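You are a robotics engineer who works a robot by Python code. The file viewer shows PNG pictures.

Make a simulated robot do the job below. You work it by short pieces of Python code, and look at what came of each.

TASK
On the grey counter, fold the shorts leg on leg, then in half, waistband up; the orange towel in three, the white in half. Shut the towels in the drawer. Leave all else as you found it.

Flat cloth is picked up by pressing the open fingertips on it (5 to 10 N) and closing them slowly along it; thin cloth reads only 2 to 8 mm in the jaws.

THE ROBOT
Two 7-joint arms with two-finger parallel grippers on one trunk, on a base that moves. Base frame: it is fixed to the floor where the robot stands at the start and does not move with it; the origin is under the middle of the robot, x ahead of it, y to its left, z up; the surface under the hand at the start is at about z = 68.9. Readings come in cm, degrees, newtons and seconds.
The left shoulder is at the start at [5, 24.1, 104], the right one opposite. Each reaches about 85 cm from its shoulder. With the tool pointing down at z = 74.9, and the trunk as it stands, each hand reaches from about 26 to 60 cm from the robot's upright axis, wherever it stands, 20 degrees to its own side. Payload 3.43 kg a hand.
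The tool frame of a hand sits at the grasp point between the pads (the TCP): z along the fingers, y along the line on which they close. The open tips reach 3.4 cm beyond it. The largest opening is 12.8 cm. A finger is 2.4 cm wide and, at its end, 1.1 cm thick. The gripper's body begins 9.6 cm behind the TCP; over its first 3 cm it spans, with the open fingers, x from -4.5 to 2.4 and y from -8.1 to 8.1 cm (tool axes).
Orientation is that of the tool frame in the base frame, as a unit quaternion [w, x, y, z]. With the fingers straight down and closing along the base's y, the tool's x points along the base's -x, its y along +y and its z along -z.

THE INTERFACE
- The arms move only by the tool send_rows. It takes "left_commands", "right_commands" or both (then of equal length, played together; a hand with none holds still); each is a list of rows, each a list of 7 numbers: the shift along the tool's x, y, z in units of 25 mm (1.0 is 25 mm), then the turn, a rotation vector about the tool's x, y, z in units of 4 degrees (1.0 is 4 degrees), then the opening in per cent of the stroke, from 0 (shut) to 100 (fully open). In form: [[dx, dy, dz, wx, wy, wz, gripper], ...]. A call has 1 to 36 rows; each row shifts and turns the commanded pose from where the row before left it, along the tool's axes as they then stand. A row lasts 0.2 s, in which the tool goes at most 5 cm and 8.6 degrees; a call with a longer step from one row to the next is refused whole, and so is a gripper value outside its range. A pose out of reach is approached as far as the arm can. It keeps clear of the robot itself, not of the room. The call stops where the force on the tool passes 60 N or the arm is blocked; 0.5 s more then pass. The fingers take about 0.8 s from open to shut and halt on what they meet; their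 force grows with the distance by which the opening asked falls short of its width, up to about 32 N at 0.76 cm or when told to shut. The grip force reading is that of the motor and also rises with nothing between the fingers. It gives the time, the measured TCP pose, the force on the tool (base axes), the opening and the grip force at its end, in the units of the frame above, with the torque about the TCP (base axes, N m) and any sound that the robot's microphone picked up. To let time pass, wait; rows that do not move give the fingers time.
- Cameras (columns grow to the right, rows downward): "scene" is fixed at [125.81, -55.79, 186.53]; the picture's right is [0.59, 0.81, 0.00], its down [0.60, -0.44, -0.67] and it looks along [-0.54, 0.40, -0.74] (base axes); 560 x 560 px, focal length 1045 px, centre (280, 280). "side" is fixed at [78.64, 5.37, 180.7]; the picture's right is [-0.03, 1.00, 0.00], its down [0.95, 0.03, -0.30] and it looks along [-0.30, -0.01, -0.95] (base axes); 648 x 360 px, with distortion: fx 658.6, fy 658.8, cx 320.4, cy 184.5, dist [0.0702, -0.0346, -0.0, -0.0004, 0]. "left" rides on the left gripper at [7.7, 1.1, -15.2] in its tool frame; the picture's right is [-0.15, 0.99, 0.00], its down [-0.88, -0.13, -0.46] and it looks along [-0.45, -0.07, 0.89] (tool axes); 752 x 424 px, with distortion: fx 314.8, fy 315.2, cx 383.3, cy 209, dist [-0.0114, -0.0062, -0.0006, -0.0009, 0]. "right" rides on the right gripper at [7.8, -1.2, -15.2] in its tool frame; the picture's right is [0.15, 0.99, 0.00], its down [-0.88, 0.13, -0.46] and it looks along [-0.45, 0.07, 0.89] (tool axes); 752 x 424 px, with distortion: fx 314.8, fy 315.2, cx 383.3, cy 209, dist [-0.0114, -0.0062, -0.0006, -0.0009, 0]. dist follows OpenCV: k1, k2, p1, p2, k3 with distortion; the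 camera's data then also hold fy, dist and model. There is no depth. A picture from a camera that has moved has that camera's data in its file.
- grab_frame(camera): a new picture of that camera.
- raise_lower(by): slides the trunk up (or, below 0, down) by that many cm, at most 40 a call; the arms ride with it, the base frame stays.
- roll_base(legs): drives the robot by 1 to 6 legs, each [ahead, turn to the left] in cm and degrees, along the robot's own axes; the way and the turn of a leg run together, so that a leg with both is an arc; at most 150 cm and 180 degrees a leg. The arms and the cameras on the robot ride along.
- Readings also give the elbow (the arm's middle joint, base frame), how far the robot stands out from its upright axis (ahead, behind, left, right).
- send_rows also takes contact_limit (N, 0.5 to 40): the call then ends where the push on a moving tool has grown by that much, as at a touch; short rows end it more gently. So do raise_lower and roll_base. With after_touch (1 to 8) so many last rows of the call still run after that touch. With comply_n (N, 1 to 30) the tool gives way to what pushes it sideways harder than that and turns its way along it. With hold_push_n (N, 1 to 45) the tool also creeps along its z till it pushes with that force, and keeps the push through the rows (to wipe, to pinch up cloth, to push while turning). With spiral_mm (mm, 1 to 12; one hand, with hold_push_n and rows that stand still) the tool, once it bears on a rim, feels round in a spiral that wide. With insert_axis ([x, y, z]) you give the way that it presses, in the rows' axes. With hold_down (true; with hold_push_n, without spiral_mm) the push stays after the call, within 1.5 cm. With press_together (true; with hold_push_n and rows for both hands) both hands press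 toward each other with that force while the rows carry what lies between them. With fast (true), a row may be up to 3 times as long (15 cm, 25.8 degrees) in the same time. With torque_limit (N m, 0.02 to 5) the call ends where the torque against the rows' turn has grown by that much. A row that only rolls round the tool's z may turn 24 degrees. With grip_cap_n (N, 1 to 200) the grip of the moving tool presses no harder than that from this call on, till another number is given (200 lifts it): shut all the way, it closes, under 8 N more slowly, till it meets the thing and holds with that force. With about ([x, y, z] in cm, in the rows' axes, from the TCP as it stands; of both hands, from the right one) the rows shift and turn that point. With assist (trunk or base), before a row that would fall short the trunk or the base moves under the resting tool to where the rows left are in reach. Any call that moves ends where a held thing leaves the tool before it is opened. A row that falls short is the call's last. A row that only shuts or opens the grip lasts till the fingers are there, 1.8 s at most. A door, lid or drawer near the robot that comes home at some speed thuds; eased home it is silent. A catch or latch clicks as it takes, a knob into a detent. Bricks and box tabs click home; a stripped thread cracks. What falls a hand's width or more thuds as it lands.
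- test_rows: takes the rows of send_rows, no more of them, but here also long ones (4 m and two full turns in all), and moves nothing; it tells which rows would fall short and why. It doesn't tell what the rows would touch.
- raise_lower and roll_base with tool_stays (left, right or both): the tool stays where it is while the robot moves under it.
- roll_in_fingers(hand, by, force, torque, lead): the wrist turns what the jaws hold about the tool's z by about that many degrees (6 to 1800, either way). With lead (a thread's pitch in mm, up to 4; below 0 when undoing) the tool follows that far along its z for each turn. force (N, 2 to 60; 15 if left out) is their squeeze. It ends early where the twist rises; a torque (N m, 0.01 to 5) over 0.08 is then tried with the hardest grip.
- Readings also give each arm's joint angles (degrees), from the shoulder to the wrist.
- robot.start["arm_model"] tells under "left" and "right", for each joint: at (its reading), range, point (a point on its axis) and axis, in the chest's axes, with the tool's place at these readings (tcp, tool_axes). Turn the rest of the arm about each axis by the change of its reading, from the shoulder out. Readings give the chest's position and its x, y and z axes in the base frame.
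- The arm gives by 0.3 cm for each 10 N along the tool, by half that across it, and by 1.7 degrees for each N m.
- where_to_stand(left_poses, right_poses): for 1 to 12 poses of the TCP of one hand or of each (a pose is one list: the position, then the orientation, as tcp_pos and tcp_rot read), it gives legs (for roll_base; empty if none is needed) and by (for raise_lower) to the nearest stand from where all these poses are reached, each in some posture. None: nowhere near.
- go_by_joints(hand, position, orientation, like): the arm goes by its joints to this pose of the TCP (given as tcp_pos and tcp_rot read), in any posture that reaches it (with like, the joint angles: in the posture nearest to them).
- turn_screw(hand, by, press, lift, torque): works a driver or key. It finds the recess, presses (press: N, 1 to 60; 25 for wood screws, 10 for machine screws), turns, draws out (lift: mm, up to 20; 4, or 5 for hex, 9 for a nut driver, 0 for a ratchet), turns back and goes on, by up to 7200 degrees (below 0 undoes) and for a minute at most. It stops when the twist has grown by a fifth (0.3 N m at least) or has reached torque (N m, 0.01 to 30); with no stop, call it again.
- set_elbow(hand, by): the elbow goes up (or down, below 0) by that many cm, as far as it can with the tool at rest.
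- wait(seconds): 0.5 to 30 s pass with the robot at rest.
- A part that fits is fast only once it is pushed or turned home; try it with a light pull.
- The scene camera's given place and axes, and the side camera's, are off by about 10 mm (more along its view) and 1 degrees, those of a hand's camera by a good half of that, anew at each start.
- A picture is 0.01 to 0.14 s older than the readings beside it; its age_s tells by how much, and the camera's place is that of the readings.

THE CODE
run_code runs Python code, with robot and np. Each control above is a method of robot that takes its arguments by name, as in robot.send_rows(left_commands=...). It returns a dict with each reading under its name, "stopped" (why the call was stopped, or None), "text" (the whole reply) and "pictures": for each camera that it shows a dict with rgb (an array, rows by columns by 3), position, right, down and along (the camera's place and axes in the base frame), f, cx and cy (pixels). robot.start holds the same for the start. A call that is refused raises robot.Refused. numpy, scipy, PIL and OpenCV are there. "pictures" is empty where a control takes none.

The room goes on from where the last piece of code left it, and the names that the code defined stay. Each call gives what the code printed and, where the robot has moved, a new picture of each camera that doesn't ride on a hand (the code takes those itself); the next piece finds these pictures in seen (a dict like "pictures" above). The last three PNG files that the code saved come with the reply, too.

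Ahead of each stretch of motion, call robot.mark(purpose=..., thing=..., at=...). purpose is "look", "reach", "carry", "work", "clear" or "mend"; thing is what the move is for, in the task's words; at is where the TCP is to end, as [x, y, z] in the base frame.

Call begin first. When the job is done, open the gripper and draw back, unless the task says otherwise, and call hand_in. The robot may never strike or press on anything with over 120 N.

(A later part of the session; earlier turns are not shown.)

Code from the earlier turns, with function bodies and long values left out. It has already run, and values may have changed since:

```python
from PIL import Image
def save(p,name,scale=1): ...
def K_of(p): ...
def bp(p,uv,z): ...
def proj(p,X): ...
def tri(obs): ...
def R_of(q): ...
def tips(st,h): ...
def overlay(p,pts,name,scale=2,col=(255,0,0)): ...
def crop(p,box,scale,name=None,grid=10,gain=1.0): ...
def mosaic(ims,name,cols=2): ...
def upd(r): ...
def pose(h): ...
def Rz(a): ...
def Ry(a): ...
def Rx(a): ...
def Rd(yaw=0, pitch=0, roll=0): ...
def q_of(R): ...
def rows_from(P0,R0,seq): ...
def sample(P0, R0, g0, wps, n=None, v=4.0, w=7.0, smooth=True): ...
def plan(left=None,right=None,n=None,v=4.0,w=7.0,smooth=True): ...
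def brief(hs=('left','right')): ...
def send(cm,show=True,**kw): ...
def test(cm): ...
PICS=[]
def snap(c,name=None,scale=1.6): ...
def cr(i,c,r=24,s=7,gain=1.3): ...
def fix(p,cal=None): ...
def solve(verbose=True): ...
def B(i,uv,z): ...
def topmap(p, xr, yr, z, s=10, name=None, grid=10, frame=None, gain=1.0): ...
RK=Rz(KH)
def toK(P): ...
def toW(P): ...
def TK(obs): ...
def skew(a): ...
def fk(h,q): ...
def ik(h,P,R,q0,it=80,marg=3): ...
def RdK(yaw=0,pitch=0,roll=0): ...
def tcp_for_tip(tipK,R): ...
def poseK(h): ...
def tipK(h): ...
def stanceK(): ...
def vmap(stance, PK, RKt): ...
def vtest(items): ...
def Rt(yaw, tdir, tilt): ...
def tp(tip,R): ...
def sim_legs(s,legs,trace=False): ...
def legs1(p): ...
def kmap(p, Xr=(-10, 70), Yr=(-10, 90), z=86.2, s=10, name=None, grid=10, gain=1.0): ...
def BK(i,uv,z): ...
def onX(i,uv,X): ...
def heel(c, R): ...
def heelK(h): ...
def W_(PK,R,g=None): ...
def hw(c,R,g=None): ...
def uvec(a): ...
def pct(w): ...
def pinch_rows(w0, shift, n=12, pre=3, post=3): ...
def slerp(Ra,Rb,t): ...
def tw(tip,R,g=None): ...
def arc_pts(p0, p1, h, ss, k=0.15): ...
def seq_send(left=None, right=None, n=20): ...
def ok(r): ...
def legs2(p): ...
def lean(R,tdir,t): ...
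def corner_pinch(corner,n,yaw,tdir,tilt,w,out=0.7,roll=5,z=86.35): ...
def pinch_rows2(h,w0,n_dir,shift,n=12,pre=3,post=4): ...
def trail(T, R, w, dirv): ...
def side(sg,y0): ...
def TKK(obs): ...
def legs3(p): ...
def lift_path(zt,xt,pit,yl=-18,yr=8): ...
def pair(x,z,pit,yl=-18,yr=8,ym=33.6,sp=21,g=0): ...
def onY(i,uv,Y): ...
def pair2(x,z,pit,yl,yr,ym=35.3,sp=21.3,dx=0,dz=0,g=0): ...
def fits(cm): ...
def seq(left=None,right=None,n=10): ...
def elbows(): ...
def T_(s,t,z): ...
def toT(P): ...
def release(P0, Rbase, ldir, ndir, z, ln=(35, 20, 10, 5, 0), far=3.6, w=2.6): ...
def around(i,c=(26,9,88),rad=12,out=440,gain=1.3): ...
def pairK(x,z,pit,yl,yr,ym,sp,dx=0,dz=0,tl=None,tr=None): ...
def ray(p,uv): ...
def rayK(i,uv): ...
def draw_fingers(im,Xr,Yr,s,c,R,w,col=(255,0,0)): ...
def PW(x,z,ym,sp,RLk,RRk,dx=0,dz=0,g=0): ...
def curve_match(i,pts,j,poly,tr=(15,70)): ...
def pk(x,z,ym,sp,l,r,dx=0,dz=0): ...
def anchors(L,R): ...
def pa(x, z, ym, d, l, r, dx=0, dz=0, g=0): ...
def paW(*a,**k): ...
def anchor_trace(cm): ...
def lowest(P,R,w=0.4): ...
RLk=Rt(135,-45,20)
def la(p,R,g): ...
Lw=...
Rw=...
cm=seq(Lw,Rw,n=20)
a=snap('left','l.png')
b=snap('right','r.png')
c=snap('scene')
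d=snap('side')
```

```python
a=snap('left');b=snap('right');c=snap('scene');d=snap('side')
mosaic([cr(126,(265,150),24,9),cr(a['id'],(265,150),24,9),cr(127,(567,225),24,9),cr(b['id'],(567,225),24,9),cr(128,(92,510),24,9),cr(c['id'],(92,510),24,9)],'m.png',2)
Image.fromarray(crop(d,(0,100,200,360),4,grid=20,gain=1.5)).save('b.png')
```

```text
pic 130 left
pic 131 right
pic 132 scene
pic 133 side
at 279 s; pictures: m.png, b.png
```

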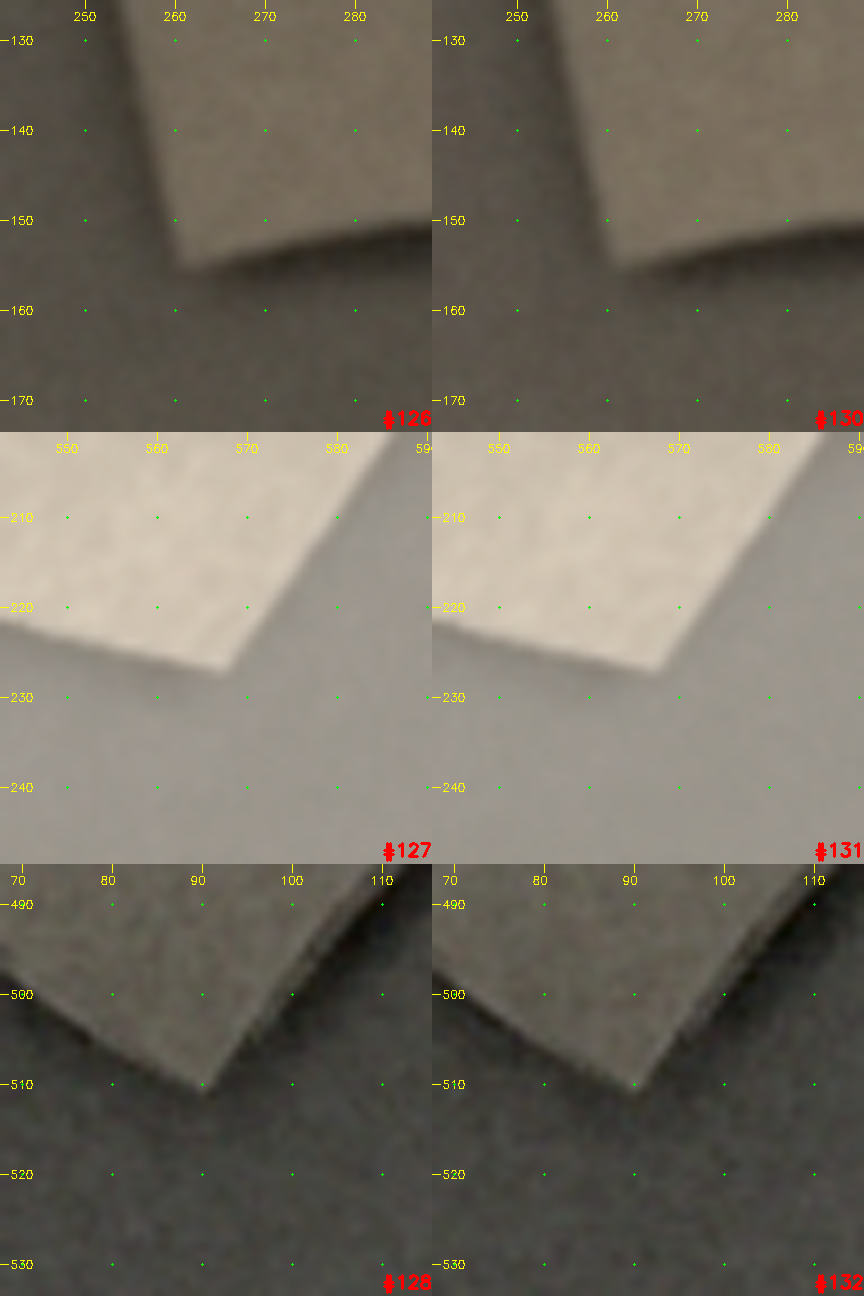

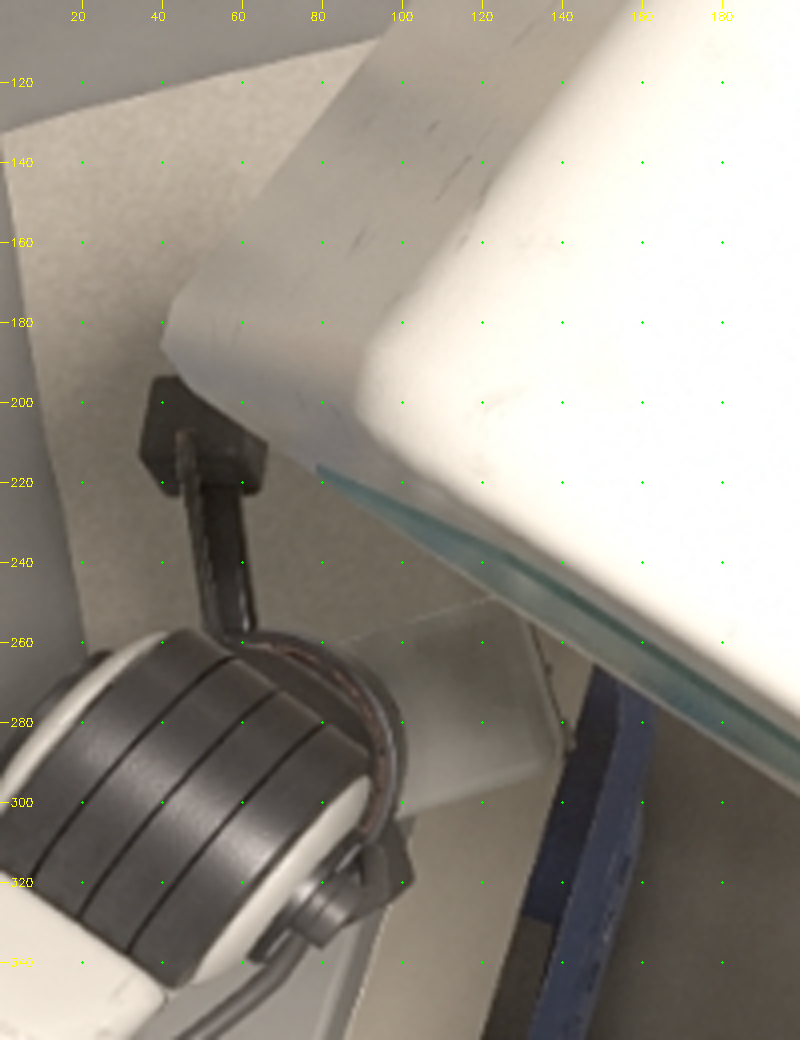

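```python
FL=TKK([(130,(261,155.3)),(132,(90,511))]);FRw=BK(131,(567.5,227),86.3);print(FL,BK(130,(261,155.3),86.3),BK(132,(90,511),86.3),FRw,BK(133,(0,133),86.3),BK(131,np.array((556,253))/1.6,86.3))
FL=np.array([10.1,34.0]);FRw=FRw[:2]
cLw,RLw=corner_pinch(FL,249,159,-21,10,4.8,out=0.6)
cRw,RRw=corner_pinch(FRw,169,-101,79,12,4.8,out=0.6)
print(cLw,cRw)
for adv in (8,10,12):
    S2=tuple(sim_legs(tuple(stanceK()),[[adv,0]]));print(np.round(S2,1))
    vtest([(S2,(heel(cLw+[0,0,5],RLw),RLw),(heel(cRw+[0,0,5],RRw),RRw)),(S2,(heel(cLw,RLw),RLw),(heel(cRw,RRw),RRw)),
       (S2,tp([25,26.5,89],Rt(130,-30,22)),tp([25,7,89],Rt(-130,30,25))),
       (S2,tp([15.5,26.5,96],Rt(90,-45,20)),tp([15.5,7,96],Rt(-90,45,20))),
       (S2,tp([6,26.5,88.5],lean(Rd(50),-35,30)),tp([6,7,88.5],lean(Rd(-50),35,30))),
       (S2,tp([3,29,87],Rd(50)),tp([3,4.5,87],Rd(-50)))])
```

```text
(array([10.01, 34.22, 86.43]), np.float64(0.3)) [10.05 34.26 86.3 ] [10.03 34.12 86.3 ] [22.06 12.76 86.3 ] [22.03 12.62 86.3 ] [ 0.33  1.23 86.3 ]
[ 9.45 32.32 86.35] [20.29 13.1  86.35]
[-31.1  33.8 -14.6]
every row is in reach
[-29.1  33.3 -14.6]
every row is in reach
[-27.2  32.8 -14.6]
every row is in reach
at 279 s; pictures: scene, side
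```

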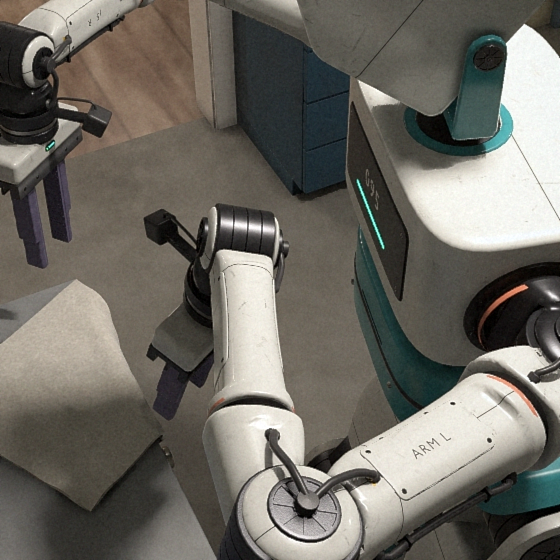

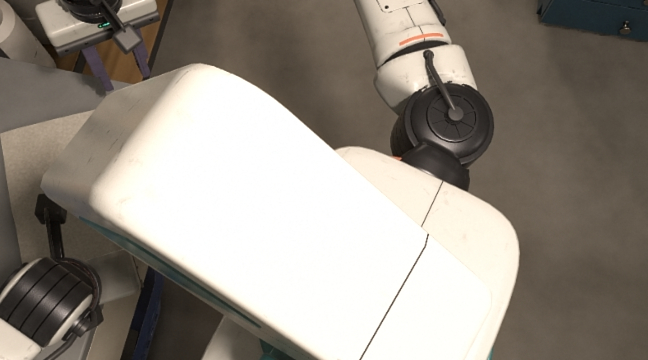

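```python
robot.mark(purpose='reach',thing='white towel',at=toW(heel(cLw,RLw)).tolist())
r=upd(robot.roll_base(legs=[[9,0]]));print(r['stopped'],stanceK())
FL=np.array([10.05,34.2]);cLw,RLw=corner_pinch(FL,249,159,-21,10,4.8,out=0.6)
cm=seq([hw(cLw+[0,0,3.5],RLw,pct(4.8))],[hw(cRw+[0,0,3.5],RRw,pct(4.8))],n=8)
r=test(cm)
if ok(r):
    send(cm)
    a=snap('left');b=snap('right')
    ims=[]
    for p_,c_,R_ in ((a,cLw,RLw),(b,cRw,RRw)):
        Xr=(c_[0]-8,c_[0]+8);Yr=(c_[1]-8,c_[1]+8)
        im=kmap(p_,Xr,Yr,86.3,36,None,2,1.3);draw_fingers(im,Xr,Yr,36,c_,R_,4.8);ims.append(im)
    mosaic(ims,'m.png')
```

```text
None [-29.72  33.47 -14.73]
8 rows: every row is in reach
left P [ 64.19 -36.29  93.4 ] z [-0.16 -0.11 -0.98] y [-0.85  0.52  0.08] F [0.6, 1.8, -0.9] w 4.9 gf 0.0 elb [96.6, -42.9, 118.9] J [97.3, 37.4, -96.2, 124.2, -95.6, 78.9, 81.7]
right P [ 43.41 -43.35  93.45] z [ 0.22  0.   -0.97] y [-0.37 -0.93 -0.09] F [-0.5, -2.1, 2.1] w 4.85 gf 0.2 elb [27.9, -15.2, 115.5] J [89.3, 19.5, -87.5, 68.5, -79.6, 86.8, -44.4]
t 283.1 base [72.33, 2.43, -115.3] chest [72.27, 2.49, 115.82] stopped None
pic 134 left
pic 135 right
at 283 s; pictures: scene, side, m.png
```

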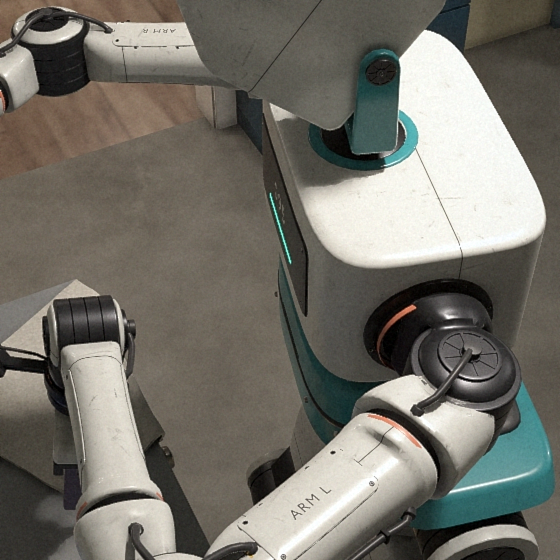

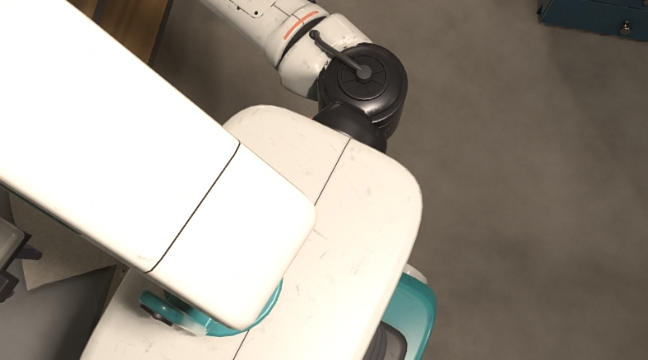

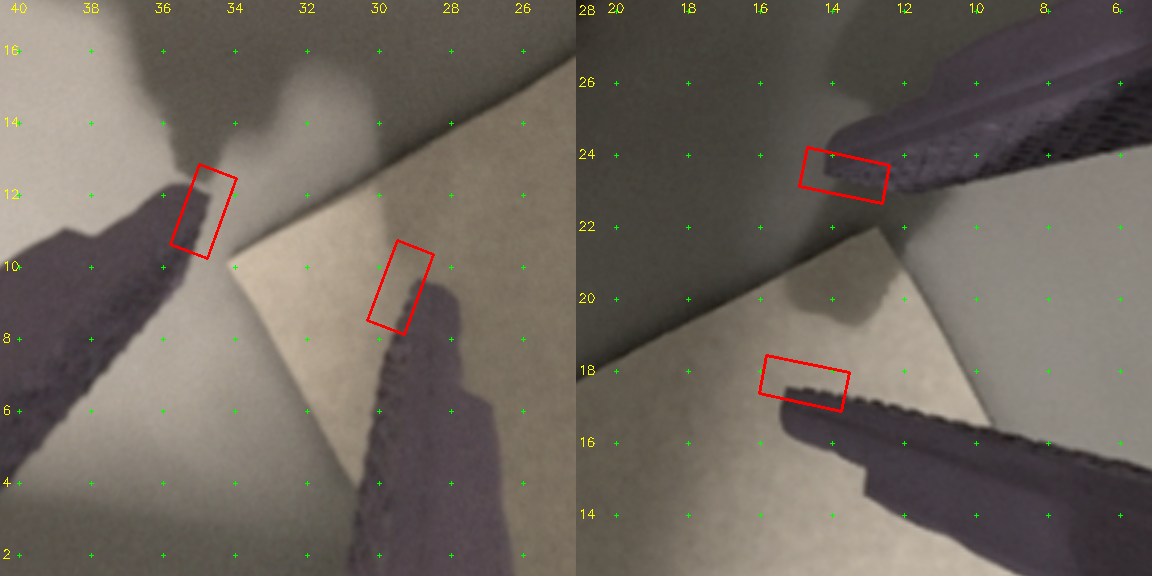

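```python
cL2=cLw-0.5*uvec(-21)+[0,0,-0.25];cR2=cRw-0.5*uvec(79)+[0,0,-0.25]
cm=seq([hw(cL2,RLw,pct(4.8))],[hw(cR2,RRw,pct(4.8))],n=6)
r=test(cm)
if ok(r):
    robot.mark(purpose='reach',thing='white towel',at=toW(heel(cL2,RLw)).tolist())
    send(cm,contact_limit=7)
    print(heelK('left'),heelK('right'))
    if abs(heelK('left')[2]-86.35)<0.45 and abs(heelK('right')[2]-86.35)<0.45:
        send({'left_commands':pinch_rows2('left',4.8,249,1.9,n=9,pre=2,post=5),'right_commands':pinch_rows2('right',4.8,169,1.9,n=9,pre=2,post=5)},hold_push_n=6)
        print(heelK('left'),heelK('right'))
    a=snap('left','l.png');b=snap('right','r.png')
```

```text
6 rows: every row is in reach
left P [ 64.48 -36.03  89.84] z [-0.17 -0.1  -0.98] y [-0.85  0.52  0.09] F [0.0, 0.1, 4.8] w 4.9 gf 0.0 elb [96.6, -43.0, 117.2] J [93.8, 37.5, -100.0, 124.4, -101.0, 75.4, 82.6]
right P [ 43.04 -43.28  89.84] z [ 0.22 -0.   -0.97] y [-0.37 -0.93 -0.08] F [-1.3, -1.6, 5.4] w 4.85 gf 0.0 elb [27.8, -15.0, 113.8] J [85.9, 19.8, -88.8, 68.2, -81.6, 83.5, -45.7]
t 285.2 base [72.33, 2.43, -115.3] chest [72.29, 2.54, 115.85] stopped None
[ 8.95 32.69 86.31] [20.27 12.69 86.29]
left P [ 62.83 -34.97  89.78] z [-0.16 -0.1  -0.98] y [-0.85  0.52  0.09] F [3.3, -1.2, 5.8] w 0.29 gf 32.6 elb [94.5, -43.3, 117.1] J [93.3, 33.6, -99.4, 123.3, -101.5, 76.1, 85.5]
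right P [ 43.79 -41.52  89.81] z [ 0.22 -0.   -0.97] y [-0.37 -0.93 -0.08] F [-0.3, -2.1, 6.8] w 0.58 gf 5.0 elb [26.6, -13.9, 113.7] J [85.7, 22.8, -88.8, 74.9, -82.0, 82.6, -42.0]
t 289.2 base [72.33, 2.43, -115.3] chest [72.3, 2.56, 115.85] stopped None
[ 8.23 30.88 86.24] [18.41 13.11 86.26]
pic 136 left
pic 137 right
at 289 s; pictures: scene, side, l.png, r.png
```

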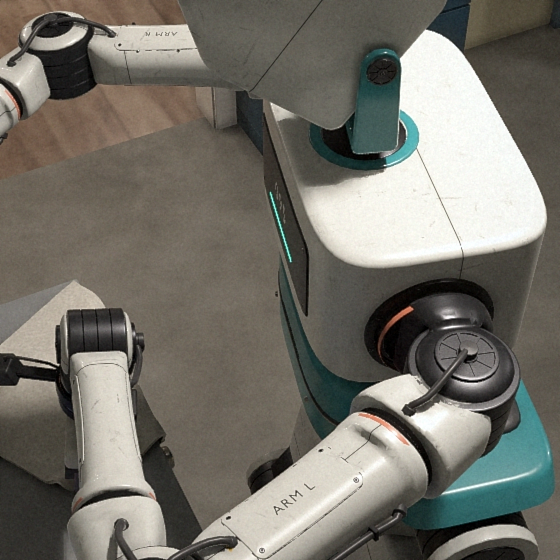

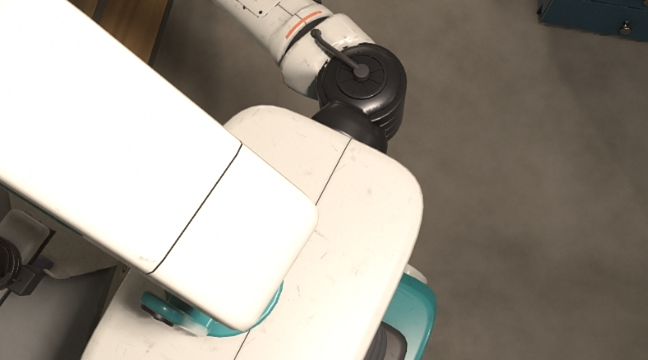

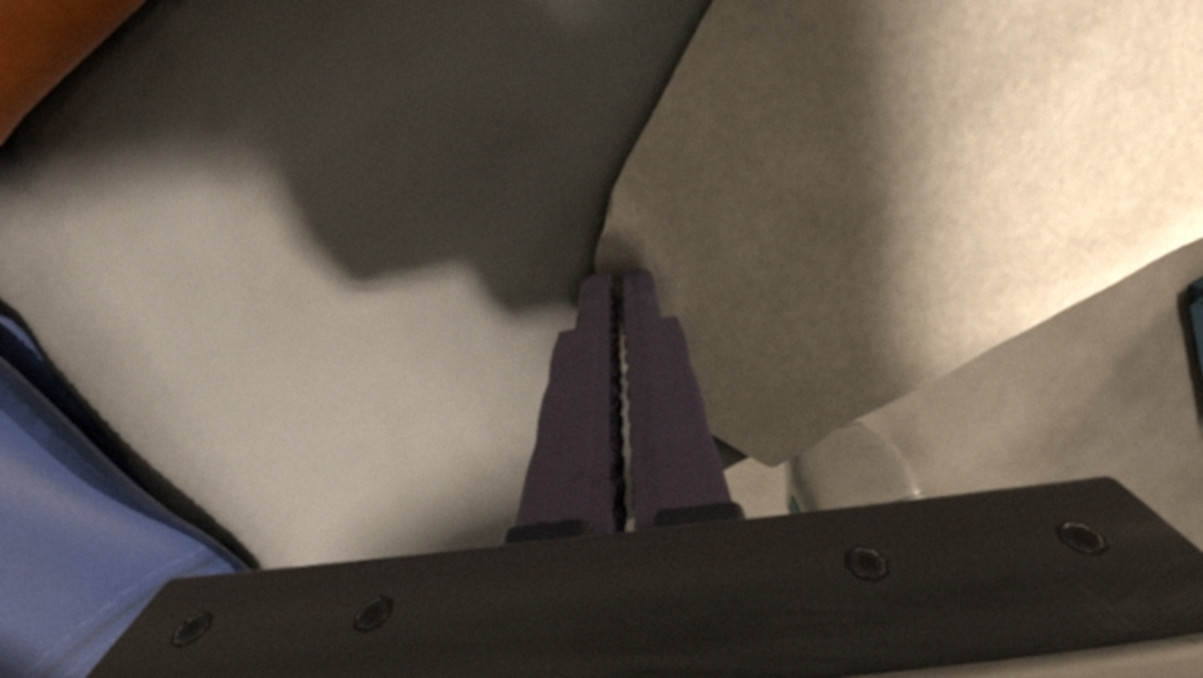

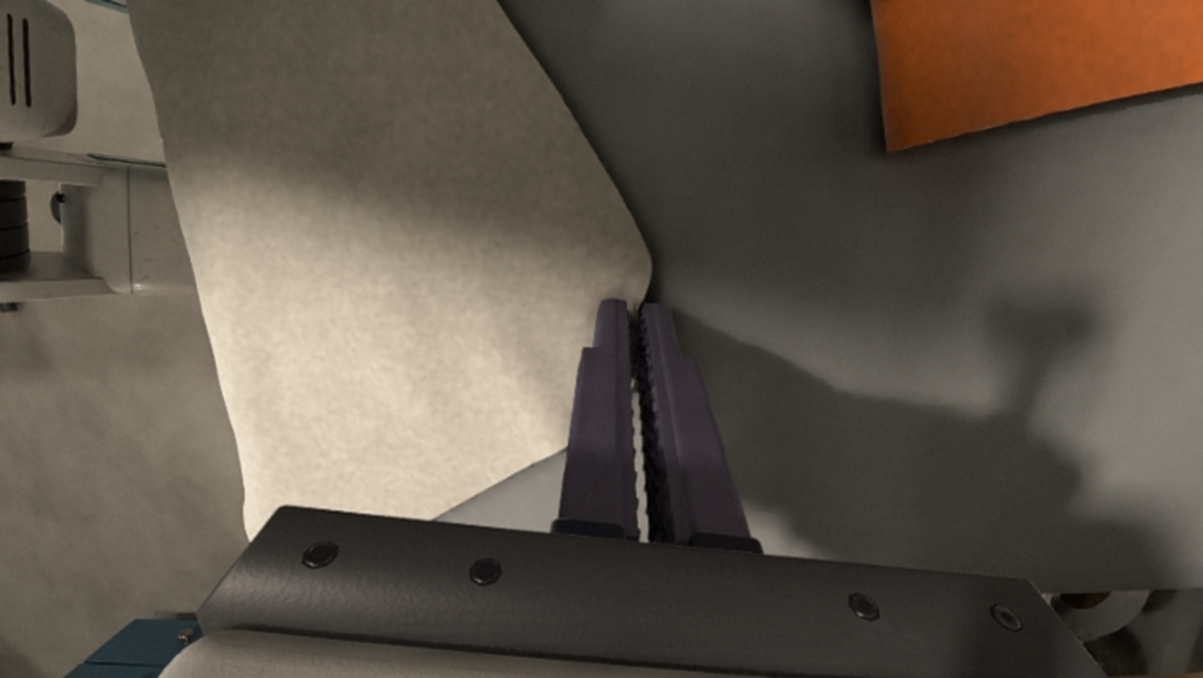

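```python
gL,gR=tipK('left'),tipK('right');print(gL,gR,np.linalg.norm(gL-gR))
mid0=(gL+gR)[:2]/2;sp=np.linalg.norm((gL-gR)[:2])-0.15;th0=np.degrees(np.arctan2(*(gL-gR)[[1,0]]))-90;print(th0)
def pairW(mid,th,z,l,r,sp_=None,g=0):
    v=uvec(th+90)*(sp if sp_ is None else sp_)/2;c=np.array([mid[0],mid[1],z])
    return tw(c+v,l,g),tw(c-v,r,g)
ws=[pairW(mid0+[1.0,-0.3],27,88.2,Rt(157,-30,12),Rt(-103,70,14)),
    pairW((18.8,20.0),14,88.8,Rt(144,-35,17),Rt(-116,50,19)),
    pairW((22.3,17.6),2.5,89.0,Rt(132,-35,20),Rt(-128,35,23)),
    pairW((25.5,17.0),0,89.2,Rt(130,-35,22),Rt(-130,30,25))]
cm=seq([w[0] for w in ws],[w[1] for w in ws],n=15)
r=test(cm)
P,R_=toK(ws[-1][1][0]),RK.T@ws[-1][1][1]
print([np.round(P+R_@np.array([x,y,z]),1).tolist() for x in(-4.5,2.4) for y in(-8.1,8.1) for z in(-9.6,)],P+R_@np.array([7.8,-1.2,-15.2]))
if ok(r):
    robot.mark(purpose='work',thing='white towel',at=ws[-1][0][0].tolist())
    send(cm)
    a=snap('left','l.png');b=snap('right','r.png');c=snap('scene');d=snap('side')
    mosaic([kmap(PICS[i],(-6,32),(-2,38),86.3,16,None,2,1.3) for i in (a['id'],b['id'],c['id'],d['id'])],'m.png',2)
```

```text
[ 9.29 30.49 86.45] [18.64 14.21 86.5 ] 18.772356038143705
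29.87360729925092
15 rows: every row is in reach
[[12.2, 7.0, 98.0], [24.2, -3.6, 100.4], [16.1, 12.0, 100.8], [28.1, 1.3, 103.1]] [ 22.23  10.18 108.98]
left P [ 56.17 -49.68  92.  ] z [-0.26 -0.26 -0.93] y [-0.51  0.86 -0.09] F [0.2, 0.6, -1.0] w 0.26 gf 32.2 elb [92.2, -43.3, 117.9] J [94.9, 29.2, -99.8, 97.8, -103.6, 68.1, 37.4]
right P [ 36.37 -45.66  91.94] z [ 0.14 -0.39 -0.91] y [-0.78 -0.61  0.14] F [0.2, -0.8, 0.4] w 0.55 gf 4.6 elb [22.2, -8.4, 113.7] J [85.0, 35.8, -87.0, 86.0, -96.4, 65.5, -14.0]
t 292.7 base [72.33, 2.43, -115.3] chest [72.27, 2.5, 115.85] stopped None
pic 138 left
pic 139 right
pic 140 scene
pic 141 side
at 293 s; pictures: scene, side, l.png, r.png, m.png
```

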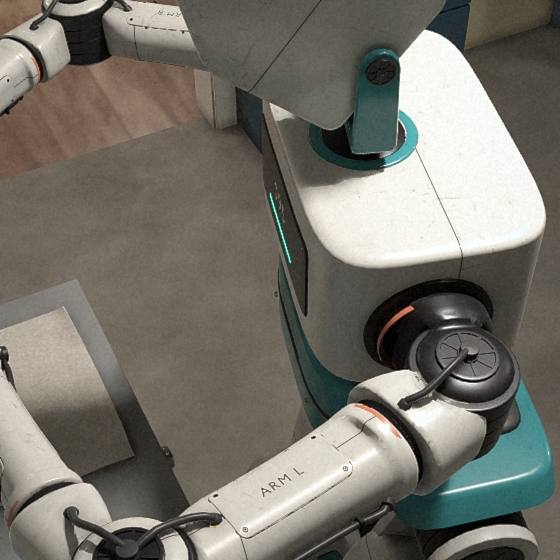

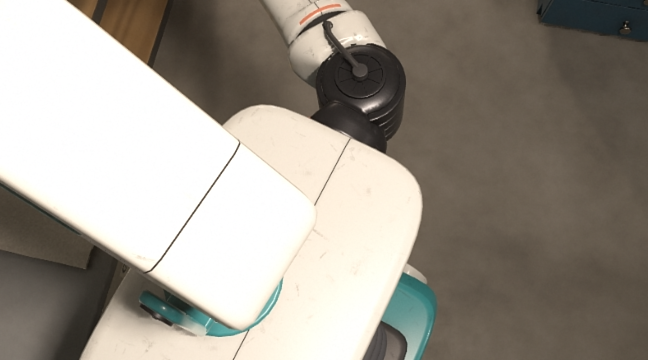

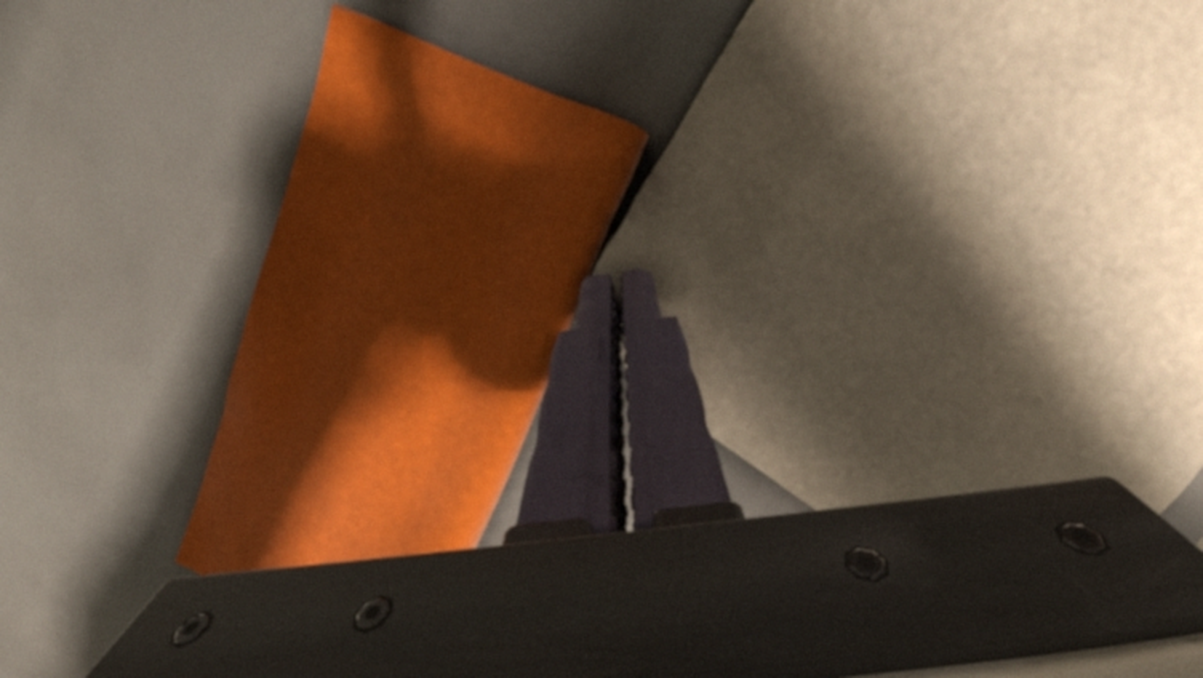

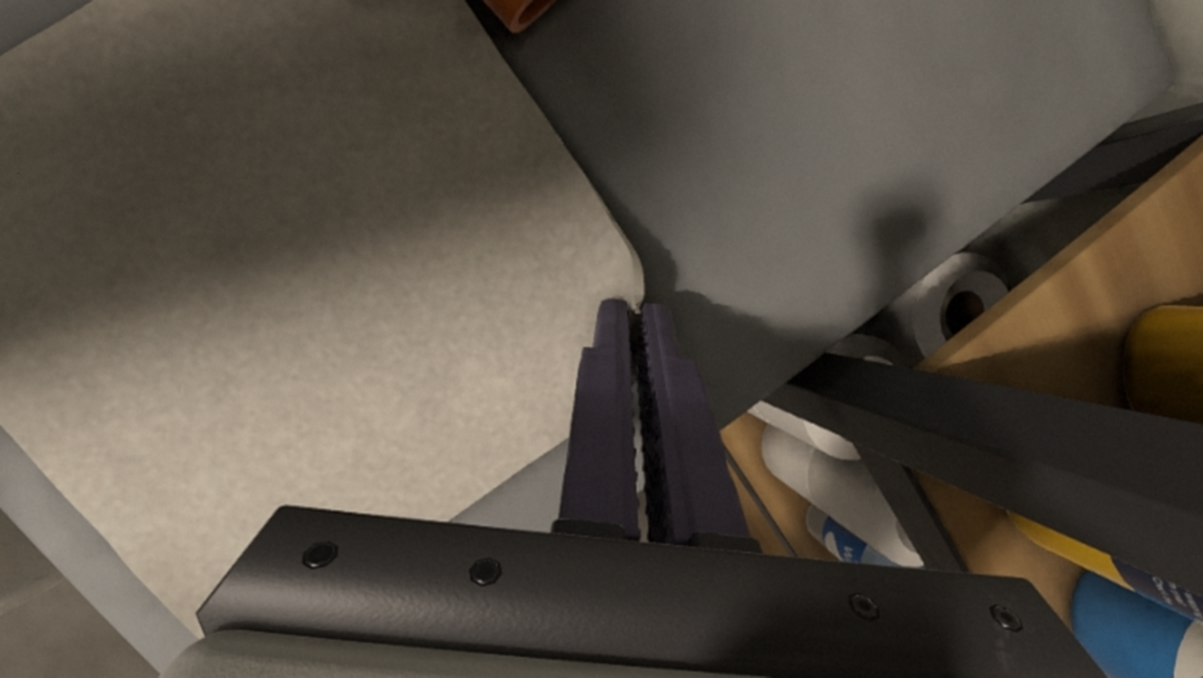

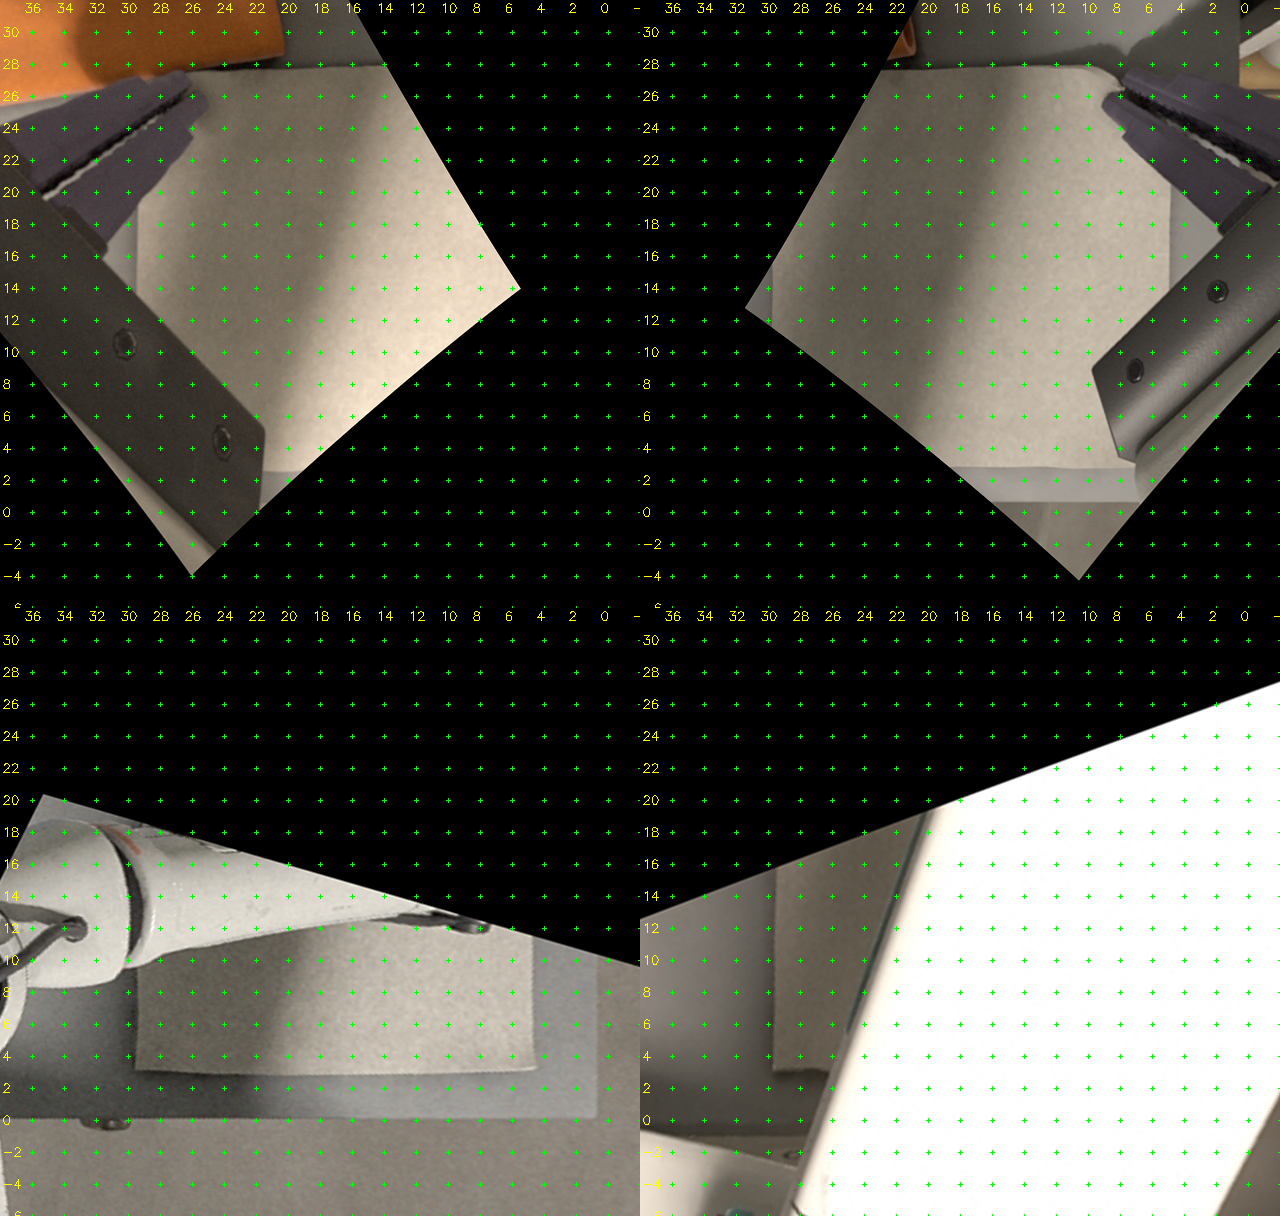

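```python
RL0=poseK('left')[1];RR0=poseK('right')[1]
RLe=lean(Rd(52),-35,33);RRe=lean(Rd(-52),35,33)
prof=[(23.6,92.2),(20,94.9),(15.5,95.8),(11.7,94.2),(8.5,91.4),(6.1,88.1)]
Lw=[tw([x,26.3,z],slerp(RL0,RLe,(k+1)/6),0) for k,(x,z) in enumerate(prof)]
Rw=[tw([x,7.8,z],slerp(RR0,RRe,(k+1)/6),0) for k,(x,z) in enumerate(prof)]
cm=seq(Lw,Rw,19)
if ok(test(cm)):
    robot.mark(purpose='work',thing='white towel',at=Lw[-1][0].tolist())
    send(cm);print(tipK('left'),tipK('right'))
    a=snap('left','l.png');b=snap('right','r.png');c=snap('scene')
    mosaic([kmap(PICS[i],(-4,22),(0,34),86.7,20,None,2,1.3) for i in (a['id'],b['id'],c['id'])],'m.png',2)
```

```text
19 rows: every row is in reach
left P [ 60.15 -30.14  90.88] z [-0.4  -0.38 -0.84] y [ 0.63  0.55 -0.55] F [-0.2, 1.3, -1.7] w 0.26 gf 32.3 elb [87.6, -42.6, 121.4] J [102.3, 20.3, -112.8, 139.8, -130.7, 76.8, 15.3]
right P [ 39.86 -26.41  90.93] z [ 0.22 -0.5  -0.84] y [ 0.39 -0.74  0.55] F [-1.9, -2.2, 0.3] w 0.55 gf 4.4 elb [17.4, 9.8, 113.8] J [80.5, 71.0, -91.6, 134.7, -109.8, 52.8, -74.6]
t 296.9 base [72.33, 2.43, -115.3] chest [72.27, 2.49, 115.88] stopped None
[ 6.09 26.37 88.04] [ 6.16  7.88 88.08]
pic 142 left
pic 143 right
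pic 144 scene
at 297 s; pictures: scene, side, l.png, r.png, m.png
```

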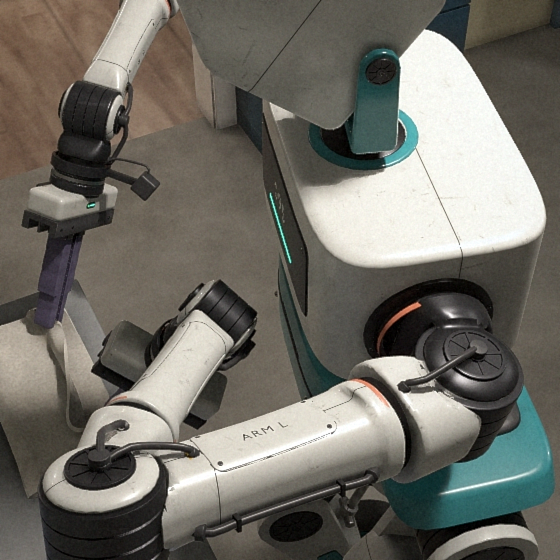

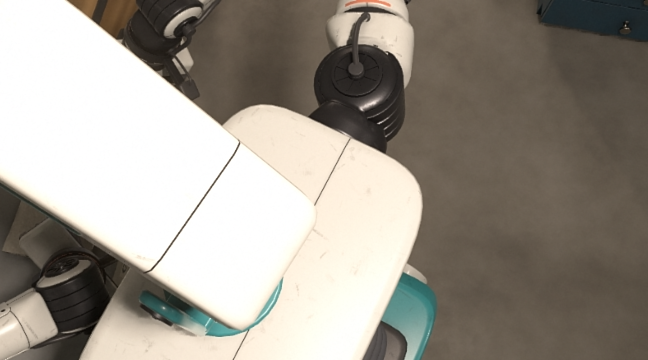

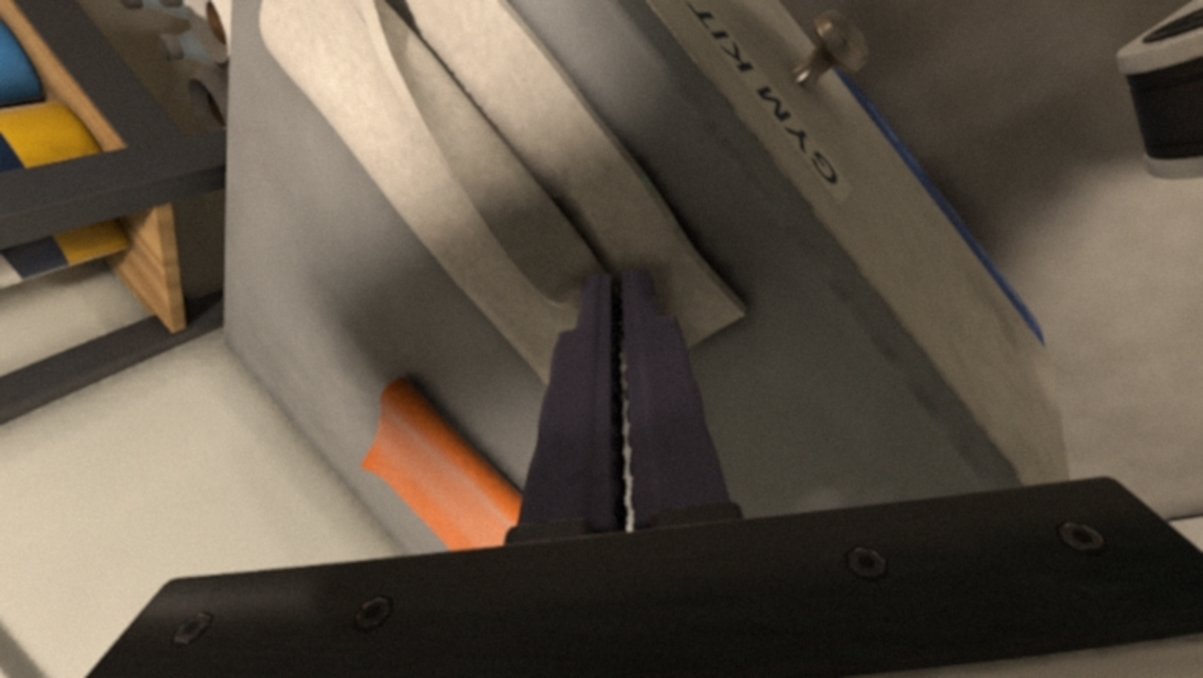

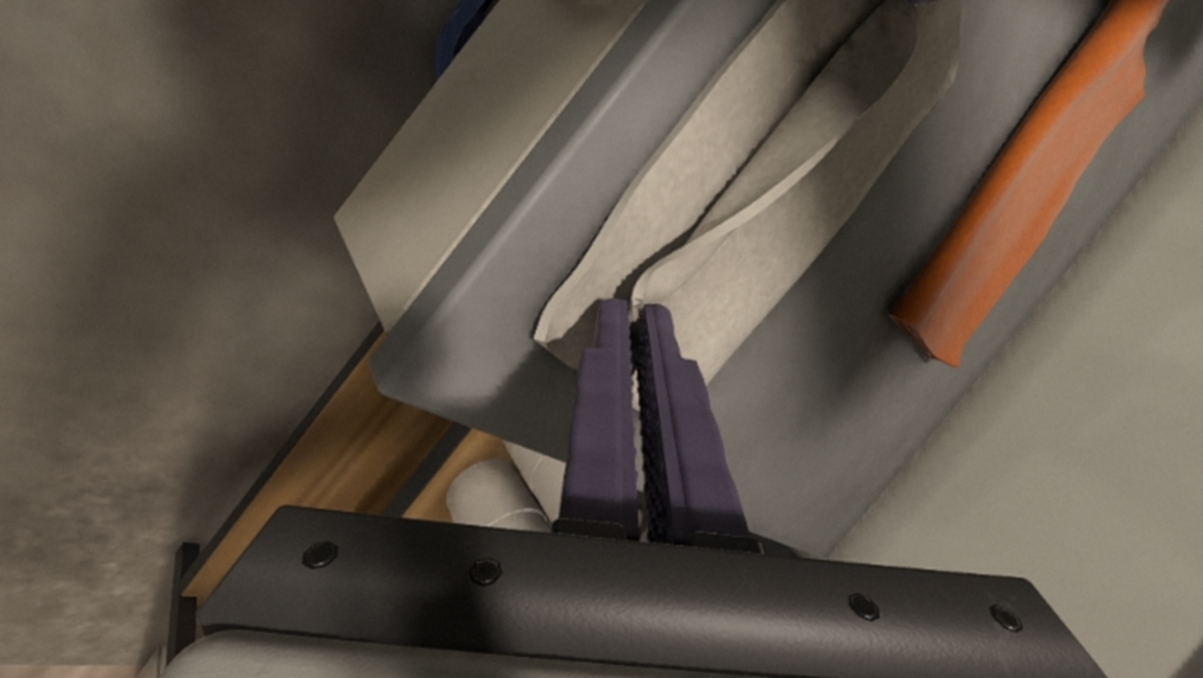

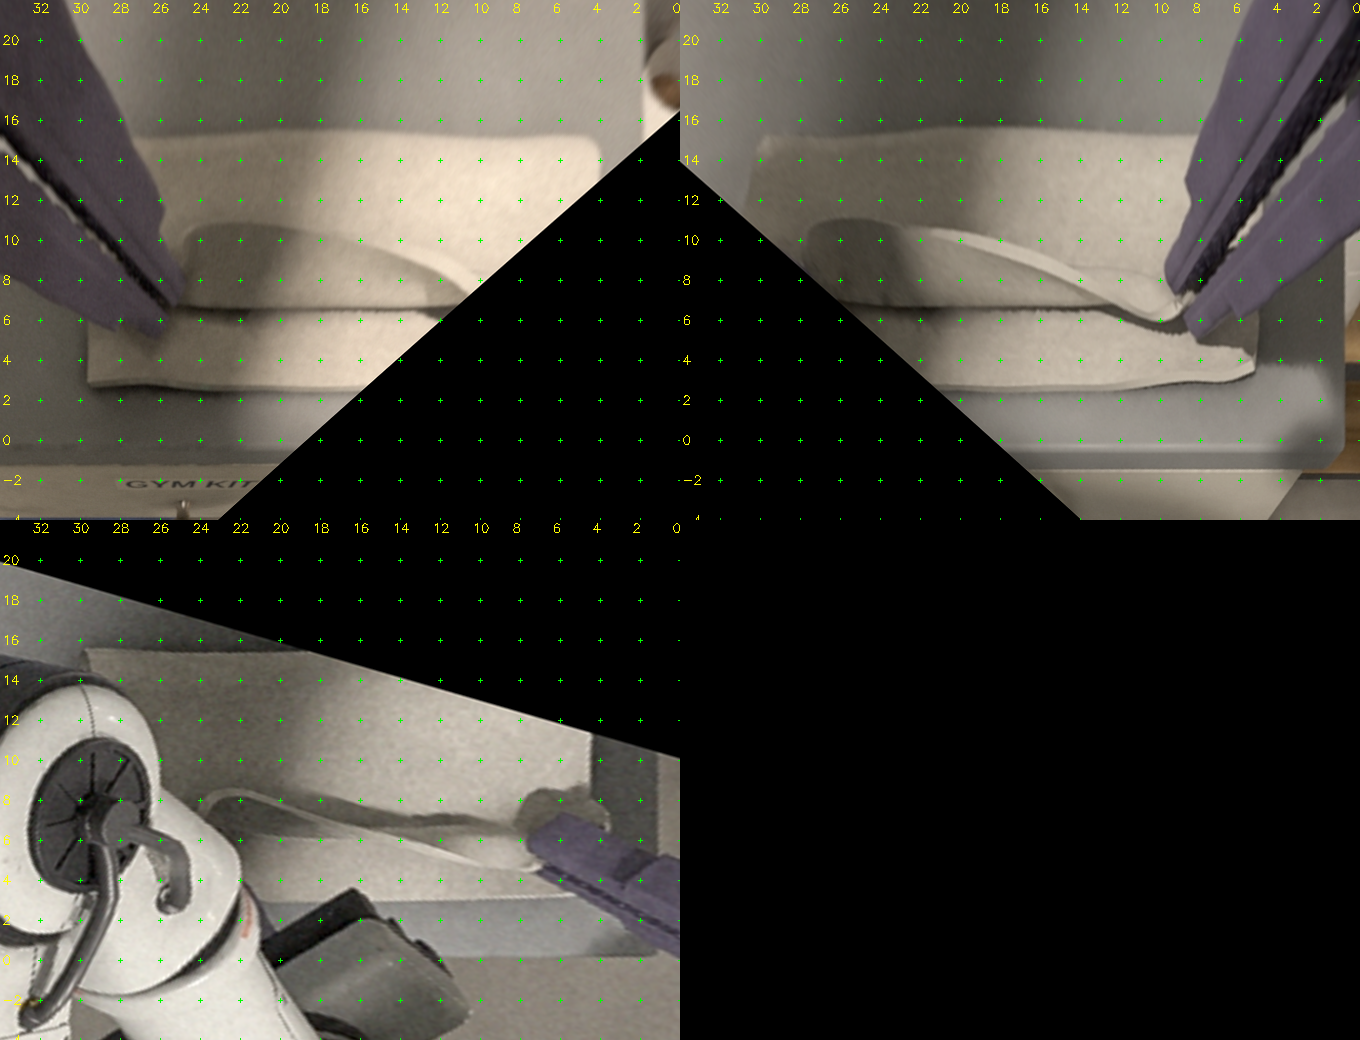

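```python
L0=tipK('left');R0=tipK('right')
Lw=release(L0+[-.5,0,0],Rd(58),-32,-30,87.1,far=3.5)+[tw([4,30,99],Rt(70,-30,4),pct(4.8))]
Rw=release(R0+[-.4,0,0],Rd(-56),32,34,87.1,far=3.3)+[tw([4,4,99],Rt(-70,30,4),pct(4.8))]
cm=seq(Lw,Rw,20)
if ok(test(cm)):
    robot.mark(purpose='clear',thing='white towel',at=Lw[-1][0].tolist())
    send(cm);print(tipK('left'),tipK('right'))
    a=snap('left','l.png');b=snap('right','r.png');c=snap('scene')
    mosaic([kmap(PICS[i],(-4,22),(0,34),86.7,20,None,2,1.3) for i in (a['id'],b['id'],c['id'])],'m.png',2)
```

```text
20 rows: every row is in reach
left P [ 62.82 -29.87 102.4 ] z [-0.04 -0.06 -1.  ] y [ 0.51  0.86 -0.07] F [-0.1, -0.6, -0.6] w 4.63 gf 0.1 elb [91.0, -41.2, 127.3] J [113.5, 25.3, -92.8, 120.0, -72.0, 85.5, -1.9]
right P [ 37.11 -25.01 102.37] z [ 0.03 -0.06 -1.  ] y [ 0.16 -0.98  0.07] F [-0.9, -0.7, 2.2] w 4.66 gf 0.1 elb [18.7, 0.1, 120.3] J [101.8, 52.3, -84.3, 117.0, -78.0, 96.2, -58.6]
t 301.6 base [72.33, 2.43, -115.3] chest [72.26, 2.49, 115.89] stopped None
[ 4.05 29.93 99.01] [ 3.96  3.99 98.98]
pic 145 left
pic 146 right
pic 147 scene
at 302 s; pictures: scene, side, l.png, r.png, m.png
```

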